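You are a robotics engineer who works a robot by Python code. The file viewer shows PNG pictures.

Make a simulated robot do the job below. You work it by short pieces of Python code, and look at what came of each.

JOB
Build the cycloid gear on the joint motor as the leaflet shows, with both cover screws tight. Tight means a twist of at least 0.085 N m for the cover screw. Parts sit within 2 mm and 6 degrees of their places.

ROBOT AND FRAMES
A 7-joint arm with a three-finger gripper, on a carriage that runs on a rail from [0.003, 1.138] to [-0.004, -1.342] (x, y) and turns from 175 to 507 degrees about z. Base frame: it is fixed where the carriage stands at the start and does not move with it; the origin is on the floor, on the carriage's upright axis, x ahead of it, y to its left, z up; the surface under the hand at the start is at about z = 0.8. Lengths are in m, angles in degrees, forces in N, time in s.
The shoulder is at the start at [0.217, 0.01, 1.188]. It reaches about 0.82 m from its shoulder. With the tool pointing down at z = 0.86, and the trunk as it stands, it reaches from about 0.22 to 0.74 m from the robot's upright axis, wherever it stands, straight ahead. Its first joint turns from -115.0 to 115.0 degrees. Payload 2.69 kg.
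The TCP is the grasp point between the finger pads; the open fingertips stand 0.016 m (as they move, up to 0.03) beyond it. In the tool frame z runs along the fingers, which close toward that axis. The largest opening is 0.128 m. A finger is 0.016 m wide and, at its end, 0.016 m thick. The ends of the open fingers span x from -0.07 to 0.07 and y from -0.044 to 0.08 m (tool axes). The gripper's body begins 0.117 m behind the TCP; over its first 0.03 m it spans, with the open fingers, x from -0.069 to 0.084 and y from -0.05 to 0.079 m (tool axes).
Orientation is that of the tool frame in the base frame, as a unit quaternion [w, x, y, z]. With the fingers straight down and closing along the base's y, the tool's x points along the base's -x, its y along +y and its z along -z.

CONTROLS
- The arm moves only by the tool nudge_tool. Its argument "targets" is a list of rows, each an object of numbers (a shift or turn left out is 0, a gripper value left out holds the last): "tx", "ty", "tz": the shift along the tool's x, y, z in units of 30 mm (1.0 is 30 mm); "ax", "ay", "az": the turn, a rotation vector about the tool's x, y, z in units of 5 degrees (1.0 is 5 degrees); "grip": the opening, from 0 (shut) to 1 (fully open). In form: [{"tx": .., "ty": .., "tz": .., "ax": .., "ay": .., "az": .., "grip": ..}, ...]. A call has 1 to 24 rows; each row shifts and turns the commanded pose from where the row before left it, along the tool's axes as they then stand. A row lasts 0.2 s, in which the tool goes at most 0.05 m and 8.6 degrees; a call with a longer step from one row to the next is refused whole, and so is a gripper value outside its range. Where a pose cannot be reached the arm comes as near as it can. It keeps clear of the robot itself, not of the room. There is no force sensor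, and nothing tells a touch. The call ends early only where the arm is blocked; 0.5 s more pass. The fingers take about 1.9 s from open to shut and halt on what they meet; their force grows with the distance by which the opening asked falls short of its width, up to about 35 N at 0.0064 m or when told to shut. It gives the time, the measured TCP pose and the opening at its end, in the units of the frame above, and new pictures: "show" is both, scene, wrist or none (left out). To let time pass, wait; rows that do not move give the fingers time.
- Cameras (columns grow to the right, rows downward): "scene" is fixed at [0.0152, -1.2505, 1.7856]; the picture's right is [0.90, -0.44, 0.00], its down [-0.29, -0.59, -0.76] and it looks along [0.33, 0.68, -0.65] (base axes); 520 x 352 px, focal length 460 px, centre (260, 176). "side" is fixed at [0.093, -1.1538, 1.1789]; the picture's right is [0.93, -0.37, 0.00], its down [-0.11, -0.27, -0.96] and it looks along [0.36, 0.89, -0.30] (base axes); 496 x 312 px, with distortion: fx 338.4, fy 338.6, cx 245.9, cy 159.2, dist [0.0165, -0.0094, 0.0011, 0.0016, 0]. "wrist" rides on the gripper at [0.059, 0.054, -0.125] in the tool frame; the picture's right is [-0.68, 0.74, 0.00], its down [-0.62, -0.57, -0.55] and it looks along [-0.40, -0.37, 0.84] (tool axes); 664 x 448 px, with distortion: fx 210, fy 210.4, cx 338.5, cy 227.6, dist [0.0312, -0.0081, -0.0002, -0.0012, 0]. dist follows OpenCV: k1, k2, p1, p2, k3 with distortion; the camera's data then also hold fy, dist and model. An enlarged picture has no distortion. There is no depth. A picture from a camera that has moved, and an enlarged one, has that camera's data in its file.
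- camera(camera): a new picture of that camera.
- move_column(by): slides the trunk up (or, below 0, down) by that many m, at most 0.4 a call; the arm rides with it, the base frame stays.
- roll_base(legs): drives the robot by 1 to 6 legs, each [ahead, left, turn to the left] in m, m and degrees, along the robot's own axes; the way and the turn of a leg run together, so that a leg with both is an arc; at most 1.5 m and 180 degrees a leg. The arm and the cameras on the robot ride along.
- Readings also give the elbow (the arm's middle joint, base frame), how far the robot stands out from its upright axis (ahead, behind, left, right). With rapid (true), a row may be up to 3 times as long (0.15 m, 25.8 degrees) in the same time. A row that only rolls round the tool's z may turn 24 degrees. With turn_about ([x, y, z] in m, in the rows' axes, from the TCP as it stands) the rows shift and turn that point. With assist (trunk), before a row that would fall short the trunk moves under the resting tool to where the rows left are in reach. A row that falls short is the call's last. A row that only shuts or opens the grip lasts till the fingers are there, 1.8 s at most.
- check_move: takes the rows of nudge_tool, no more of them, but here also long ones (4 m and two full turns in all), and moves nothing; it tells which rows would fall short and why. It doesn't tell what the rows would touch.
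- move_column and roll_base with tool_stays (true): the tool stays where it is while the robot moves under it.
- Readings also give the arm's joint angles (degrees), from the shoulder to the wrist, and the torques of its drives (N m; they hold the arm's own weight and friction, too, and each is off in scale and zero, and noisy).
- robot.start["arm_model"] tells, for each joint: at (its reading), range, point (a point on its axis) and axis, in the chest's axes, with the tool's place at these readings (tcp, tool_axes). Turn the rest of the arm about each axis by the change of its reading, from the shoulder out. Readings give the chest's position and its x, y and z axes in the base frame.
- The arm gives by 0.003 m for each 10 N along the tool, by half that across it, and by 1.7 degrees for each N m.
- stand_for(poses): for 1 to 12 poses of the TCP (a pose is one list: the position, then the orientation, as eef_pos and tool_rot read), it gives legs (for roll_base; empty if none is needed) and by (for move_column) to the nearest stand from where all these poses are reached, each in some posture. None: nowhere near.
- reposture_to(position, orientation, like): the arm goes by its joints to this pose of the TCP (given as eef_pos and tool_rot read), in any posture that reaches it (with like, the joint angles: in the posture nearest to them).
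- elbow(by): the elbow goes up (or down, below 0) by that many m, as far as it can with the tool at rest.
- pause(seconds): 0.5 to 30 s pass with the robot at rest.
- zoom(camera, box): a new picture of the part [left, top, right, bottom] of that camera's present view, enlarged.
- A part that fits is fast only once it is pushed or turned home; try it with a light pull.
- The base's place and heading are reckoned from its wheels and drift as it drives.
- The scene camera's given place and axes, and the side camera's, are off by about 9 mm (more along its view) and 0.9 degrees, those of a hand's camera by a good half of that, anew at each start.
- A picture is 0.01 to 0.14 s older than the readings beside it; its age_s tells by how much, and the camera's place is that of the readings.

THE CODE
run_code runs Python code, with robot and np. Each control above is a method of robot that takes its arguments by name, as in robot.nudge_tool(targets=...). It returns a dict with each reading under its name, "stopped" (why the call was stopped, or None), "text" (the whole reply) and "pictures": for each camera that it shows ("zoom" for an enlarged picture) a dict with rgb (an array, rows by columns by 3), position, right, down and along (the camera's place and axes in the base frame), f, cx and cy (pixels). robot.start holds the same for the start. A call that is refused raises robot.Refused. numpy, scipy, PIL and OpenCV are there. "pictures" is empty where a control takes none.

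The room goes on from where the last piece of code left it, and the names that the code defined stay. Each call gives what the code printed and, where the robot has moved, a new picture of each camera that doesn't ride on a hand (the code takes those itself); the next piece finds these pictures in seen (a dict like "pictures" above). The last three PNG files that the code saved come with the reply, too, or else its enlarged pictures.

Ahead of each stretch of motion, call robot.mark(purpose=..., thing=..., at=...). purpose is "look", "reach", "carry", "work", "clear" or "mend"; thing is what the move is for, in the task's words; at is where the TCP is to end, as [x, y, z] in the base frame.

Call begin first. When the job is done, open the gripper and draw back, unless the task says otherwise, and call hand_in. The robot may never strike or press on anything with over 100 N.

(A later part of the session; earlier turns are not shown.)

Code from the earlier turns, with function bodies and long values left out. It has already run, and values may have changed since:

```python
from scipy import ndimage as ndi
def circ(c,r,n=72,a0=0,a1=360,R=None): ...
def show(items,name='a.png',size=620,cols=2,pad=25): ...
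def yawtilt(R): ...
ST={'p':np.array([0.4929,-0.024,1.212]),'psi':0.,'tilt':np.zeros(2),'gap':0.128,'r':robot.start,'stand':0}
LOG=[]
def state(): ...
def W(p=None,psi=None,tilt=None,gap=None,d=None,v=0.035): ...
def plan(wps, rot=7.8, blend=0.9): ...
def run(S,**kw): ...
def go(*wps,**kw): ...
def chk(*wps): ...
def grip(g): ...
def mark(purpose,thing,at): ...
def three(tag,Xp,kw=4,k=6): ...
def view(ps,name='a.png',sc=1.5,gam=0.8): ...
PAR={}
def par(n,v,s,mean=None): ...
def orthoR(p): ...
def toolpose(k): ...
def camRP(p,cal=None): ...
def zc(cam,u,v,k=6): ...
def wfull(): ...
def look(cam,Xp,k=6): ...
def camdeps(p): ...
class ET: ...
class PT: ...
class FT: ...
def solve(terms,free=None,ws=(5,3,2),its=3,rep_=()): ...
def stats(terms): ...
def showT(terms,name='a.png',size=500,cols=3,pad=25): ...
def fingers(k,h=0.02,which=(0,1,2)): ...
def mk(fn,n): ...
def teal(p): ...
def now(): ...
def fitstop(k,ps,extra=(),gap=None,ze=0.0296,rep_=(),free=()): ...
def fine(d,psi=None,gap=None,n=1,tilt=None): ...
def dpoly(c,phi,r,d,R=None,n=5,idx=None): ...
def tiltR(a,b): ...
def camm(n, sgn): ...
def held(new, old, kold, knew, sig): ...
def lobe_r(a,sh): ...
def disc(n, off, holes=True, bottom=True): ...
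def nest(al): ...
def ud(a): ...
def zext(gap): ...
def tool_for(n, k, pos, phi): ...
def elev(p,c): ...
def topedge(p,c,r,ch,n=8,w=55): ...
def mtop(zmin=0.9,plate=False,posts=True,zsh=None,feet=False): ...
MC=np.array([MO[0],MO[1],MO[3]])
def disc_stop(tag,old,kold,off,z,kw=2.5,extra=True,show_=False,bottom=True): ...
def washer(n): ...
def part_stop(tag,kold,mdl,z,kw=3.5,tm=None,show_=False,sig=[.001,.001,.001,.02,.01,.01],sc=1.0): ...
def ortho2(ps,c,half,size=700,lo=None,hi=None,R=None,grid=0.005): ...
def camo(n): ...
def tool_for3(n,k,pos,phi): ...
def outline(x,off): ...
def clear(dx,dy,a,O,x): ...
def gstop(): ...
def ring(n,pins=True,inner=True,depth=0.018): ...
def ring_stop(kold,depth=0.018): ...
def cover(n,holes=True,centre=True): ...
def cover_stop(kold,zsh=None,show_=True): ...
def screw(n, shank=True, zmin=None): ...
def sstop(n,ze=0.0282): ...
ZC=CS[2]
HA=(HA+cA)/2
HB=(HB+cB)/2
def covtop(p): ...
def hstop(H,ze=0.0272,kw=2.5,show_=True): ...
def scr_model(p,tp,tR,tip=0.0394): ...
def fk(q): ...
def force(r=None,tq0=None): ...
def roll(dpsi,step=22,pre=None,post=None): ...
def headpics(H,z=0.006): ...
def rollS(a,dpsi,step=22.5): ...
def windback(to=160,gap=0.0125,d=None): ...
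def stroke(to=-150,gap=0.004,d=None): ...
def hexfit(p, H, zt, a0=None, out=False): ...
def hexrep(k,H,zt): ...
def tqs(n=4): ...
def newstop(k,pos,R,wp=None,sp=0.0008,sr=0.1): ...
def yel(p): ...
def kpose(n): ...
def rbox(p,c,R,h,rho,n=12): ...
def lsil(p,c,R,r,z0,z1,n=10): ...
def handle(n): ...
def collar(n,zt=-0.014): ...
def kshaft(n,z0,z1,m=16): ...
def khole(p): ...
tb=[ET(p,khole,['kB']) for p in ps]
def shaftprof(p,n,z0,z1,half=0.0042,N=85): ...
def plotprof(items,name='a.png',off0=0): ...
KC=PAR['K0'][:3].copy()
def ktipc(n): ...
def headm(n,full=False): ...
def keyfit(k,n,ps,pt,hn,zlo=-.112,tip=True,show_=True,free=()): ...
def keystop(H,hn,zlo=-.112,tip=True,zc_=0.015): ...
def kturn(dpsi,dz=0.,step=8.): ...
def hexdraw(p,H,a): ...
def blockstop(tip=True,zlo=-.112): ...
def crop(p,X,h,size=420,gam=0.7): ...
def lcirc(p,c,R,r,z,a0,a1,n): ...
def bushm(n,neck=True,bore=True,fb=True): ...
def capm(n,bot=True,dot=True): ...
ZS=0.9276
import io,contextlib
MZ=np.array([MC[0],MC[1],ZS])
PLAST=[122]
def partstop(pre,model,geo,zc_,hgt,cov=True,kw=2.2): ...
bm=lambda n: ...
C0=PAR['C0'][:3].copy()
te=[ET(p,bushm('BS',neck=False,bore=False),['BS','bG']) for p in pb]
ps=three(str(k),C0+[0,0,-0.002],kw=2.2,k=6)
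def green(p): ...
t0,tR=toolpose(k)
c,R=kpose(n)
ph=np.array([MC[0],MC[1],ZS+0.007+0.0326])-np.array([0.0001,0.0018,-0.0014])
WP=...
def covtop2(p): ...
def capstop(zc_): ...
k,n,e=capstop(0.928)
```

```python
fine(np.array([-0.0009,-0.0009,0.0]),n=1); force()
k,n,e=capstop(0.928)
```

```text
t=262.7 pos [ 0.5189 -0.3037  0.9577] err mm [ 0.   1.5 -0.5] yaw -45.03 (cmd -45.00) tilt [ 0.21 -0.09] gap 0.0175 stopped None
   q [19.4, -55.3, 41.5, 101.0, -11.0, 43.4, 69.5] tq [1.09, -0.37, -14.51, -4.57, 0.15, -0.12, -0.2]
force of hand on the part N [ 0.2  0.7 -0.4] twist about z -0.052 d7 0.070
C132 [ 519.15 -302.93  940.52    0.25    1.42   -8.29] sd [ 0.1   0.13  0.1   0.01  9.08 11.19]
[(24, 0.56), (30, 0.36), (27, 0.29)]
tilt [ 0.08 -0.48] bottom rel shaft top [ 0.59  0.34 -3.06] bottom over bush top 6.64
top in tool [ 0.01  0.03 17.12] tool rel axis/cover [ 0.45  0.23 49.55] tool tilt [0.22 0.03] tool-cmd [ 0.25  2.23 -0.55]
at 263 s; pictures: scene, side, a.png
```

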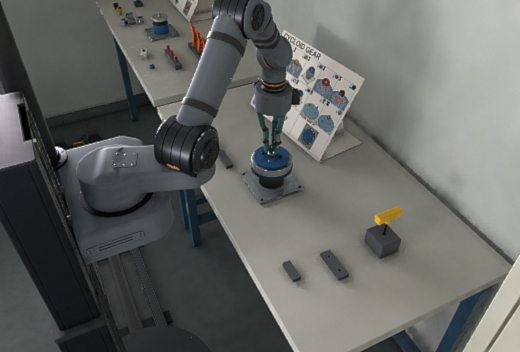

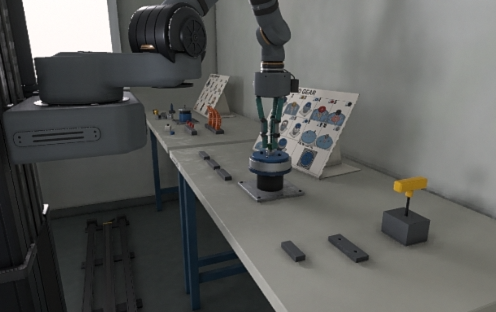

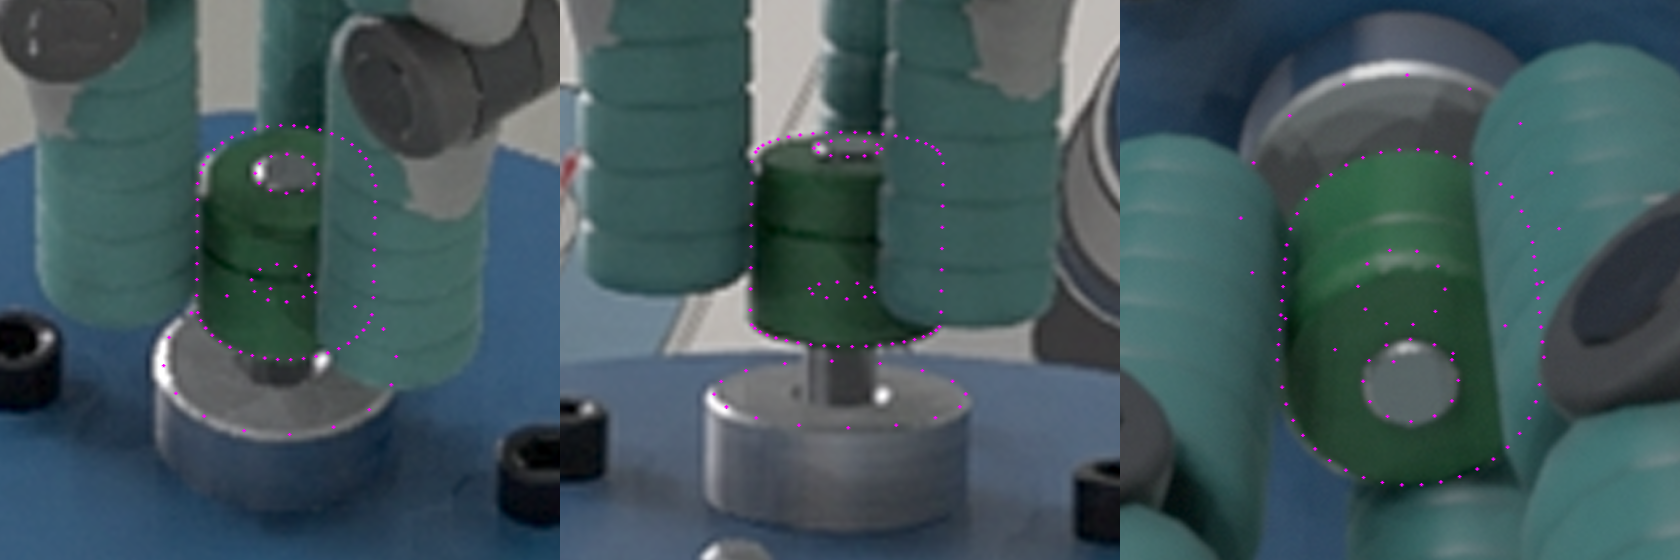

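```python
mark('work','green cap',ST['p']+[-0.0003,-0.0002,-0.007])
fine(np.array([-0.0003,-0.0002,-0.0088]),n=3); force()
k,n,e=capstop(0.925)
```

```text
t=263.7 pos [ 0.5198 -0.3031  0.9515] err mm [1.2 2.3 2.1] yaw -44.92 (cmd -45.00) tilt [ 0.38 -0.28] gap 0.0175 stopped None
   q [22.3, -58.8, 43.6, 99.3, -10.8, 42.8, 70.3] tq [1.21, -0.32, -11.85, -3.08, 0.0, -0.06, -0.26]
force of hand on the part N [-0.   0.1 -6.9] twist about z 0.012 d7 0.010
C133 [ 519.03 -303.57  933.71    0.58   16.37  -15.63] sd [ 0.1   0.13  0.1   0.01  9.56 11.68]
[(23, 0.38), (29, 0.34), (25, 0.35)]
tilt [ 0.94 -0.9 ] bottom rel shaft top [ 0.58 -0.06 -9.87] bottom over bush top -0.17
top in tool [-0.17 -0.11 17.39] tool rel axis/cover [ 0.23 -0.22 43.02] tool tilt [ 0.34 -0.17] tool-cmd [0.33 1.98 1.71]
at 264 s; pictures: scene, side, a.png
```

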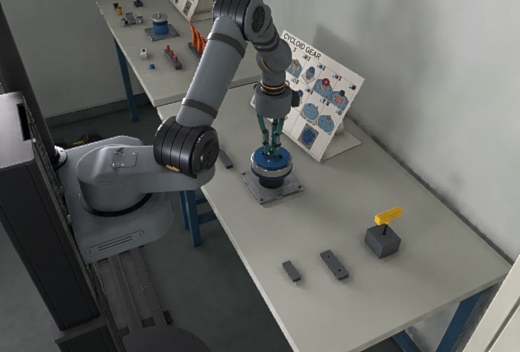

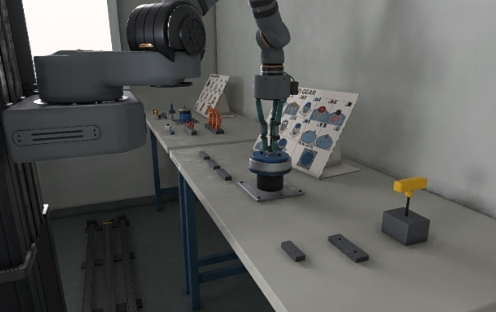

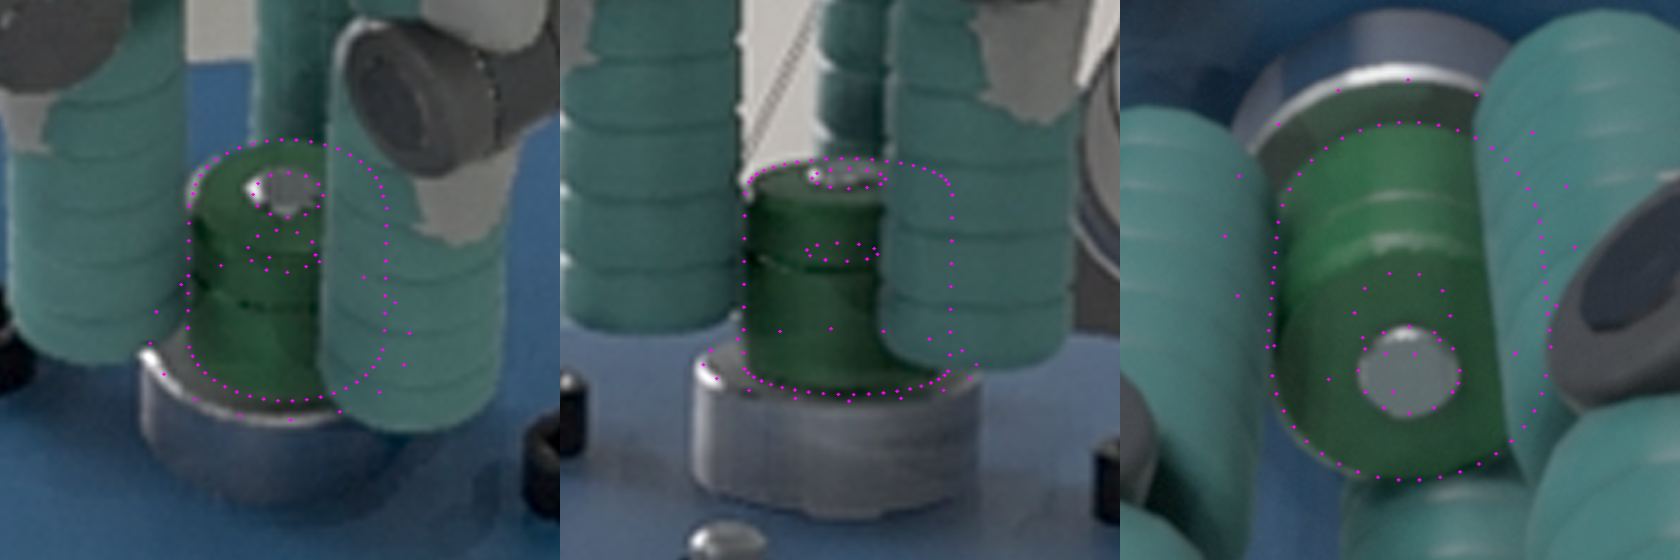

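```python
fine(np.array([0,0,-0.0035]),n=2); force()
k,n,e=capstop(0.925)
```

```text
t=264.3 pos [ 0.5198 -0.3031  0.9515] err mm [1.2 2.3 5.6] yaw -44.92 (cmd -45.00) tilt [ 0.49 -0.32] gap 0.0175 stopped None
   q [22.3, -58.7, 43.6, 99.2, -10.8, 42.8, 70.2] tq [-0.01, -0.12, -8.61, -2.64, 0.19, -0.28, -0.17]
force of hand on the part N [  1.2   2.1 -15.8] twist about z -0.081 d7 0.100
C134 [ 519.01 -303.63  933.7     0.53   24.93  -22.13] sd [ 0.1   0.13  0.1   0.01  9.91 11.94]
[(25, 0.34), (29, 0.42), (25, 0.51)]
tilt [ 1.43 -1.27] bottom rel shaft top [ 0.67  0.02 -9.88] bottom over bush top -0.18
top in tool [-0.21 -0.13 17.39] tool rel axis/cover [ 0.18 -0.27 43.  ] tool tilt [ 0.4  -0.23] tool-cmd [0.28 1.93 5.19]
at 264 s; pictures: scene, side, a.png
```

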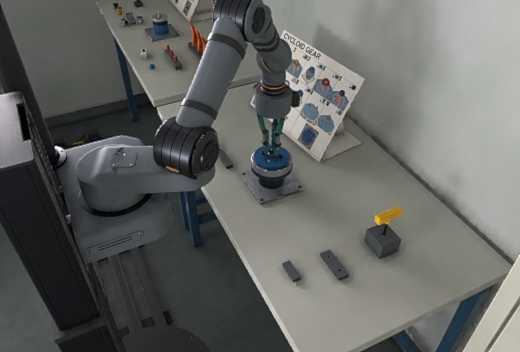

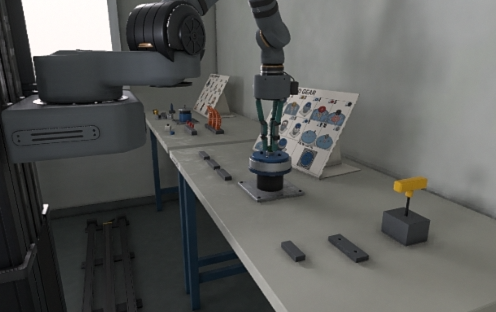

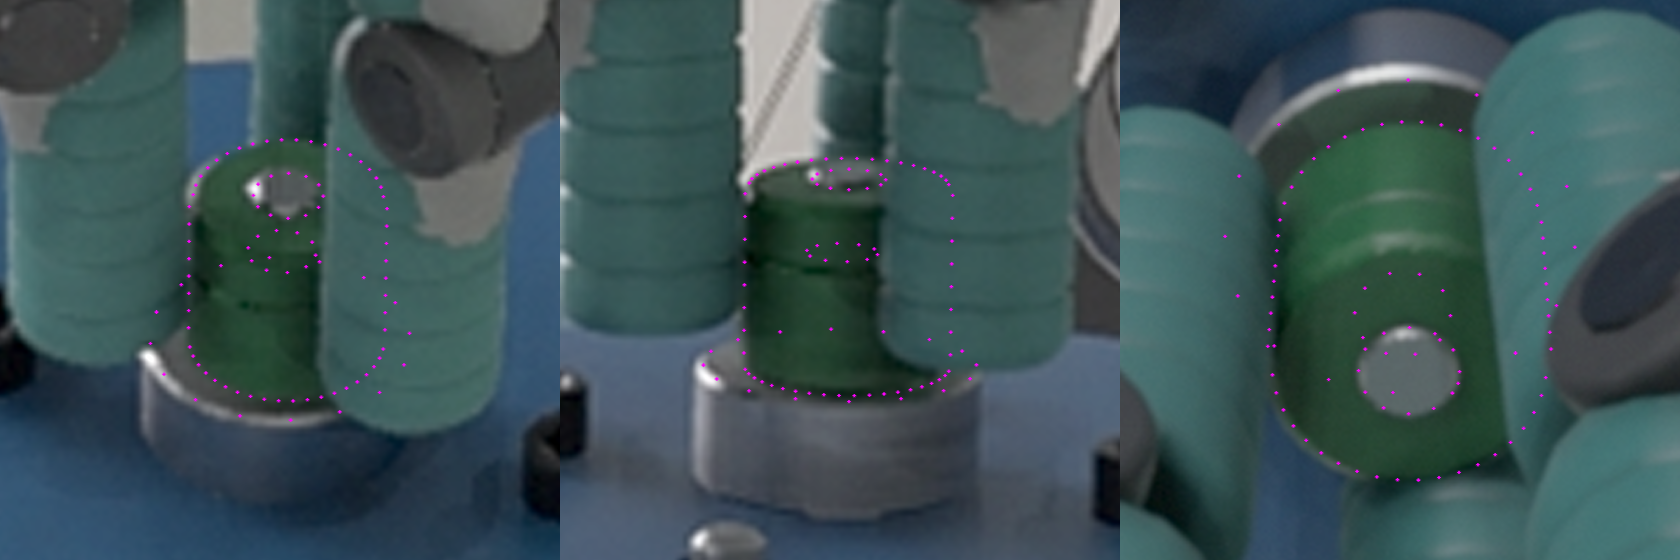

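```python
fine(np.array([0,0,0.0083]),n=3); force()
k,n,e=capstop(0.925)
```

```text
t=265.1 pos [ 0.5197 -0.3026  0.9511] err mm [ 1.1  2.8 -3.1] yaw -44.92 (cmd -45.00) tilt [ 0.32 -0.13] gap 0.0175 stopped None
   q [22.2, -58.7, 43.2, 99.4, -10.7, 43.1, 70.0] tq [1.07, 0.03, -16.39, -4.92, 0.07, 0.15, -0.27]
force of hand on the part N [-0.4 -0.3  5.3] twist about z 0.012 d7 0.000
C135 [ 518.78 -303.25  934.46    0.43   17.1   -20.63] sd [ 0.1   0.13  0.1   0.01  9.6  11.56]
[(23, 0.33), (29, 0.52), (26, 0.36)]
tilt [ 0.98 -1.18] bottom rel shaft top [ 0.41  0.27 -9.13] bottom over bush top 0.57
top in tool [-0.03 -0.01 17.18] tool rel axis/cover [ 0.06 -0.06 43.54] tool tilt [ 0.28 -0.01] tool-cmd [ 0.16  2.14 -2.56]
at 265 s; pictures: scene, side, a.png
```

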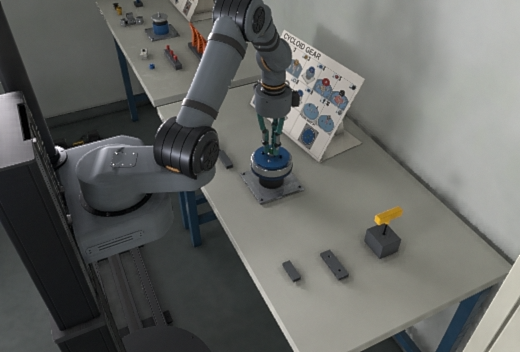

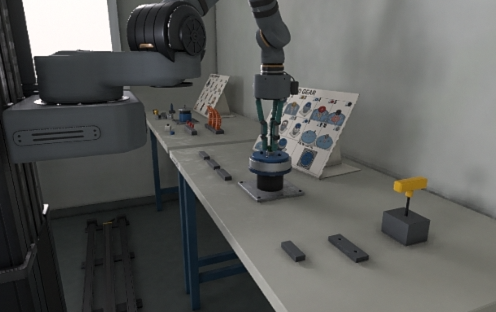

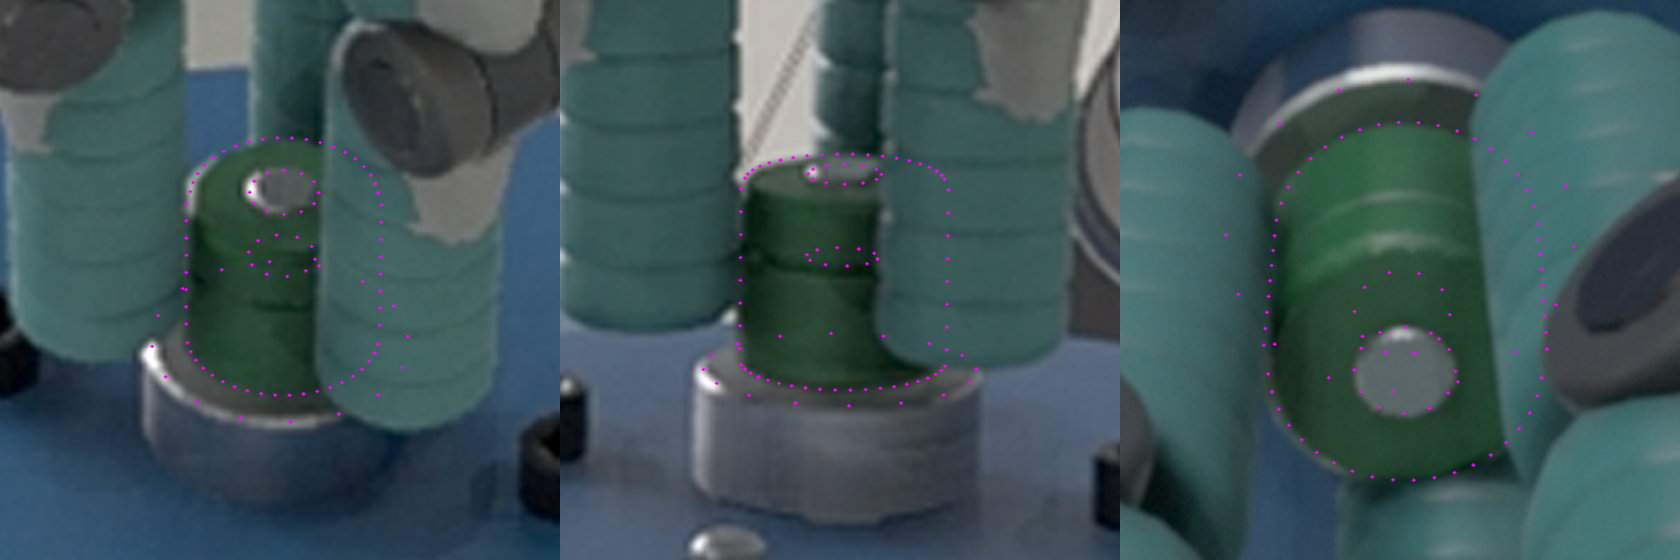

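```python
a=state(); S=[]
for dz in (-0.003,-0.0055,-0.0055,-0.0025):
    b=a.copy(); b[2]+=dz; S.append(b)
b=b.copy(); b[6]=0.030; S.append(b)
run(S)
pe=np.array([0.47,-0.36,1.10])
mark('clear','green cap',pe)
go(W(d=[0,0,0.032],v=0.016),W(p=pe,gap=0.128))
X=np.array([MC[0],MC[1],0.915])
pf=[look('scene',X,6),look('side',X,6),look('wrist',X,4)]
par('CS',[MC[0],MC[1],0.934,0,0,0],[.002,.002,.002,1e-5,.02,.02])
k=len(LOG)
tcv=[ET(p,covtop2,['cS','motor']) for p in pf]
solve(tcv[2:],free=['T%d'%k],ws=(8,5,3)); stats(tcv)
te=[ET(green(p),capm('CS'),['CS','cG']) for p in pf]; solve(te,free=['CS'],ws=(5,3,2),rep_=['CS']); stats(te)
def bside(p):
    c,R=kpose('BS'); g=PAR['bG']; return lsil(p,c,R,g[0],-g[1]+.001,-.001,6)+[lcirc(p,c,R,g[0],-g[1],-80,80,24),lcirc(p,c,R,g[0]-.0002,-.0002,95,125,5),lcirc(p,c,R,g[0]-.0002,-.0002,235,265,5)]
tb=[ET(p,bside,['BS','bG']) for p in pf]; solve(tb,free=['BS'],ws=(4,3,2),rep_=['BS']); stats(tb)
show([(p,capm('CS')(p)+bside(p)+[circ(HA+[0,0,.006],.0046,10),circ(HB+[0,0,.006],.0046,10)]) for p in pf],'a.png',600,3)
view(pf+[look('scene',[0.70,-0.17,0.93],3.2)],'b.png',1.5)
```

```text
t=266.4 pos [ 0.5196 -0.305   0.9504] err mm [ 1.   0.4 -1.3] yaw -45.03 (cmd -45.00) tilt [0.19 0.17] gap 0.0296 stopped None
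   q [22.1, -58.5, 43.5, 99.4, -10.9, 43.2, 70.1] tq [0.22, -0.21, -14.41, -4.27, 0.01, 0.0, -0.19]
t=268.3 pos [ 0.4701 -0.3597  1.0985] err mm [ 0.1  0.3 -1.5] yaw -44.92 (cmd -45.00) tilt [0.15 0.06] gap 0.128 stopped None
   q [25.0, -59.2, 15.9, 107.4, -17.9, 66.4, 61.0] tq [0.23, 0.29, -10.43, -5.7, 0.03, 0.16, -0.27]
Traceback (most recent call last):
  File "code151", line 14, in <module>
    solve(tcv[2:],free=['T%d'%k],ws=(8,5,3)); stats(tcv)
                                              ~~~~~^^^^^
  File "code18", line 87, in stats
    def stats(terms): print([(int(t.m[2].sum()),round(float(np.median(np.abs(t.res()*t.sd))),2)) for t in terms if isinstance(t,ET) and t.m[2].any()])
                                                                                                                                        ~~~^^^
TypeError: 'NoneType' object is not subscriptable
at 268 s; pictures: scene, side, 1159_zoom.png, 1161_zoom.png, 1163_zoom.png
```

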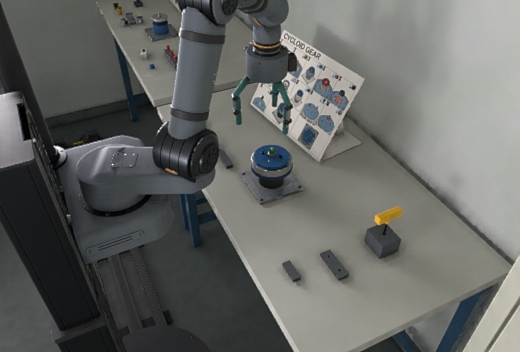

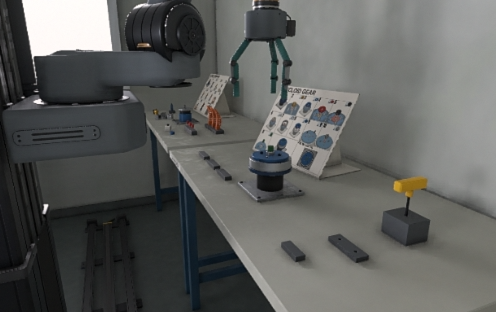

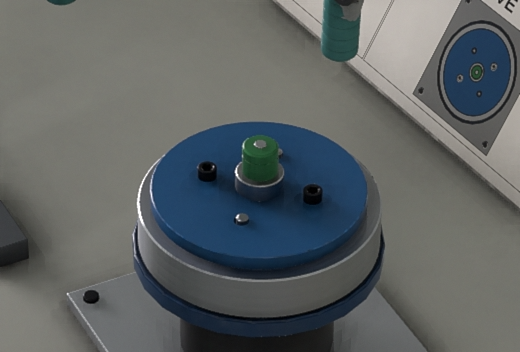

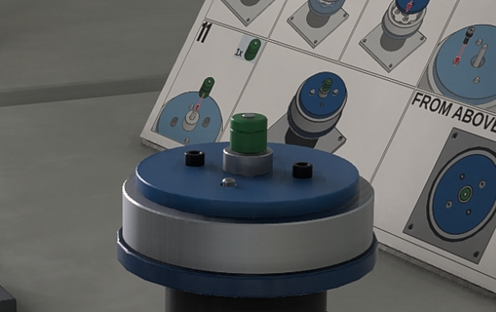

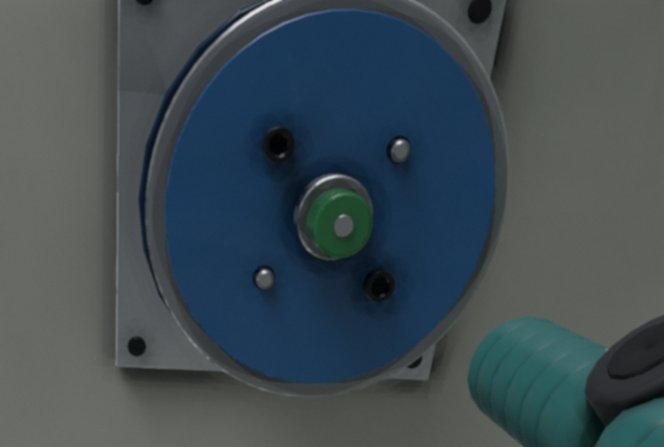

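```python
te=[ET(green(p),capm('CS'),['CS','cG']) for p in pf]; solve(te,free=['CS'],ws=(5,3,2),rep_=['CS']); stats(te)
def bside(p):
    c,R=kpose('BS'); g=PAR['bG']; return lsil(p,c,R,g[0],-g[1]+.001,-.001,6)+[lcirc(p,c,R,g[0],-g[1],-80,80,24),lcirc(p,c,R,g[0]-.0002,-.0002,95,125,5),lcirc(p,c,R,g[0]-.0002,-.0002,235,265,5)]
tb=[ET(p,bside,['BS','bG']) for p in pf]; solve(tb,free=['BS'],ws=(4,3,2),rep_=['BS']); stats(tb)
old=PAR['cS'].copy(); solve(tcv,free=['cS'],ws=(4,3,2),rep_=['cS']); print('cover before',old*1000); stats(tcv)
show([(p,capm('CS')(p)+bside(p)+covtop2(p)+[circ(HA+[0,0,.006],.0046,10),circ(HB+[0,0,.006],.0046,10)]) for p in pf],'a.png',640,3)
pk=[look('scene',KC-[0,0,.03],6),look('side',KC-[0,0,.03],6)]
par('KE',PAR['K0'],[.004,.004,.004,.1,.05,.05]); tk=[ET(yel(p),handle('KE'),['KE','kH'],1.0,False,0.2) for p in pk]; solve(tk,free=['KE'],ws=(12,6,3),rep_=['KE']); print('key at start',PAR['K0']*1000)
pl=zc('side',310,130,4); pl2=zc('scene',318,100,4)
view([pl,pl2]+pk,'b.png',1.7)
```

```text
CS [ 518.95 -303.18  934.34   -0.      9.98   16.46] sd [0.07 0.08 0.08 0.01 5.33 5.29]
[(68, 0.58), (67, 0.42), (67, 0.6)]
BS [ 518.81 -302.79  917.89   -0.      1.5    -5.51] sd [ 0.09  0.09  0.12  0.01 11.31 11.9 ]
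[(43, 0.56), (45, 0.25), (44, 0.66)]
cS [ 518.5  -302.94  907.84  769.9     4.15    0.97] sd [ 0.05  0.04  0.06  4.32 10.   10.  ]
cover before [ 518.3708 -302.8748  908.0908  776.2081   -4.3988    0.9296]
[(78, 0.2), (72, 0.19), (133, 0.35)]
KE [ 667.55 -663.66  921.39   11.89  -11.27    4.75] sd [ 0.16  0.13  0.1   2.76 15.03  2.39]
key at start [ 668.0195 -663.5249  921.0703   -6.414   -10.7784    0.9049]
at 268 s; pictures: a.png, b.png
```

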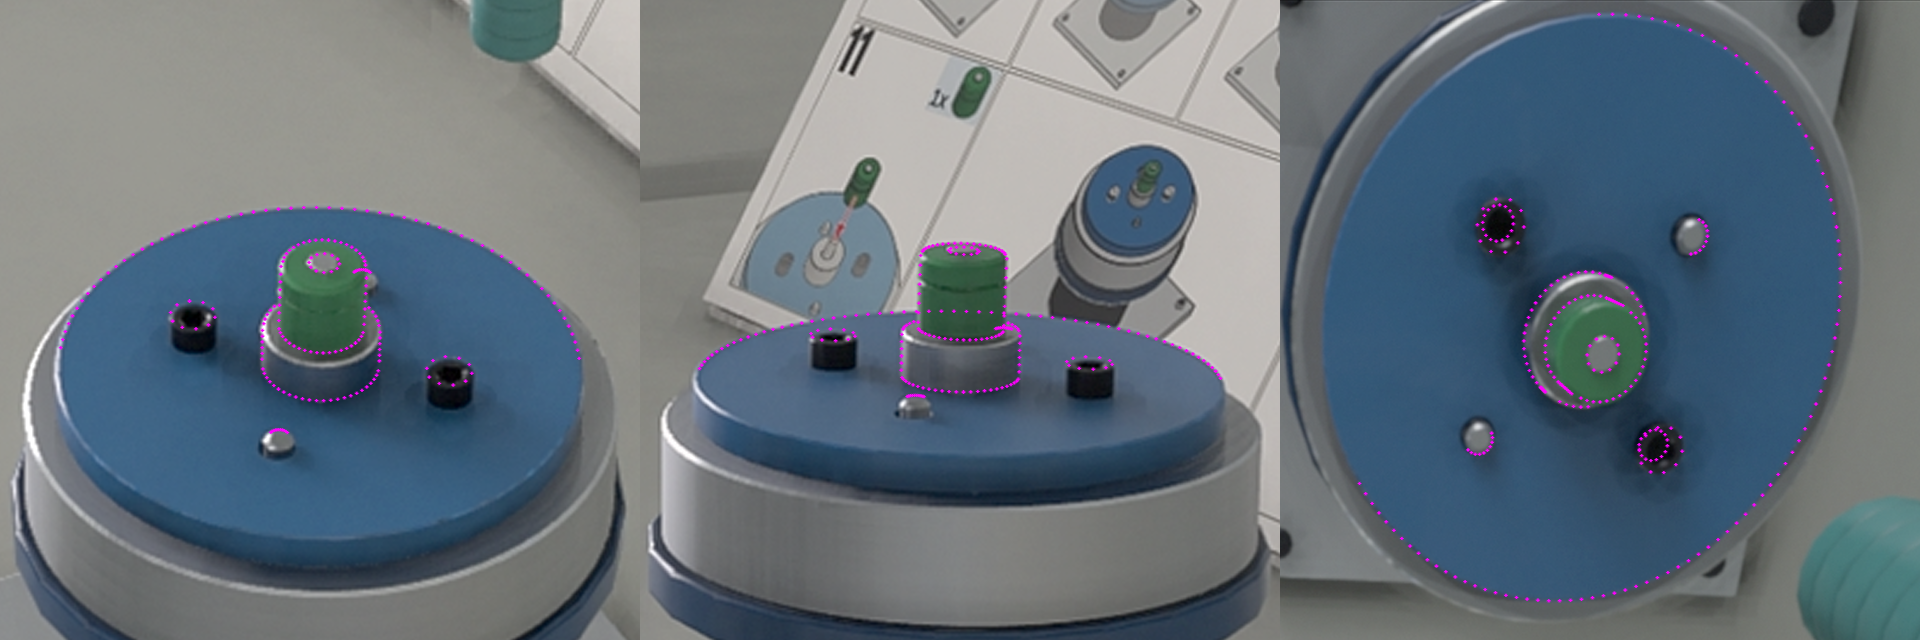

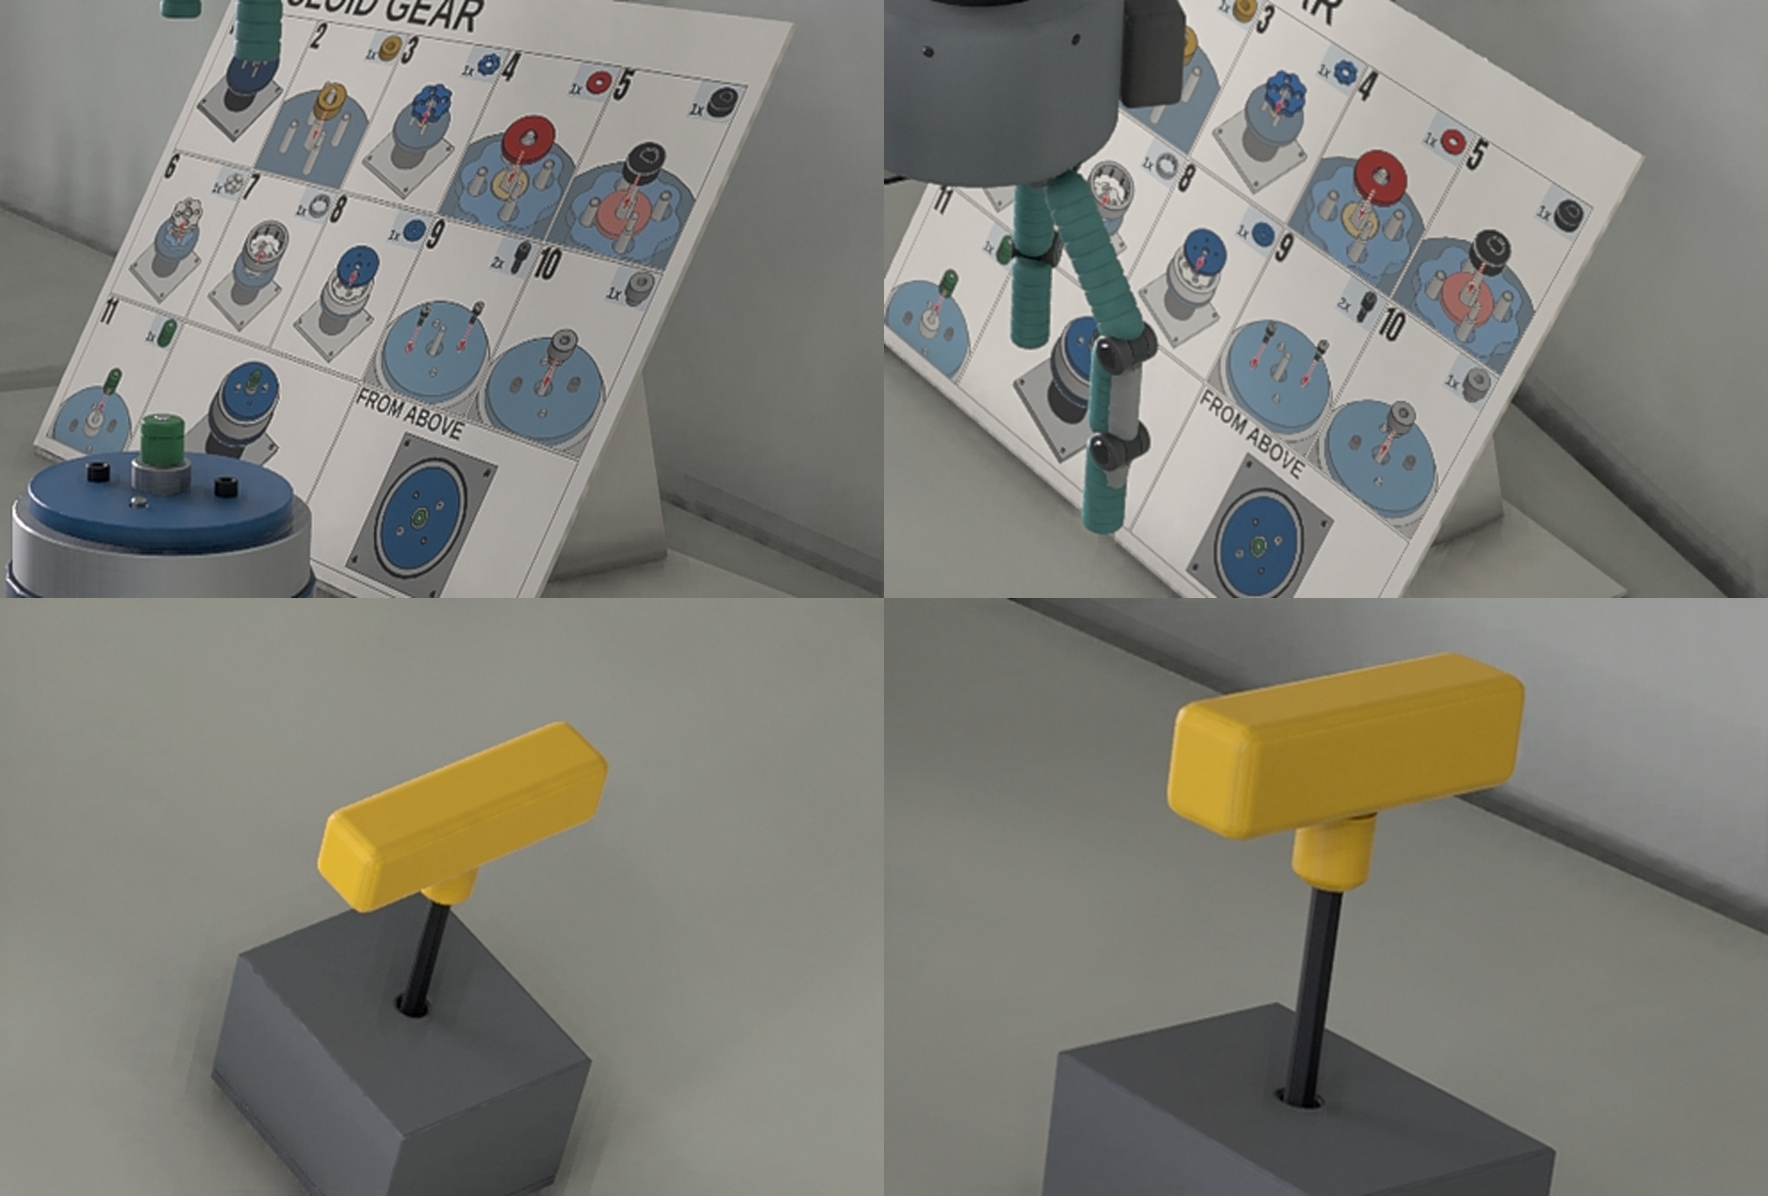

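Request:
hand_in()

```text
Handed in.
```

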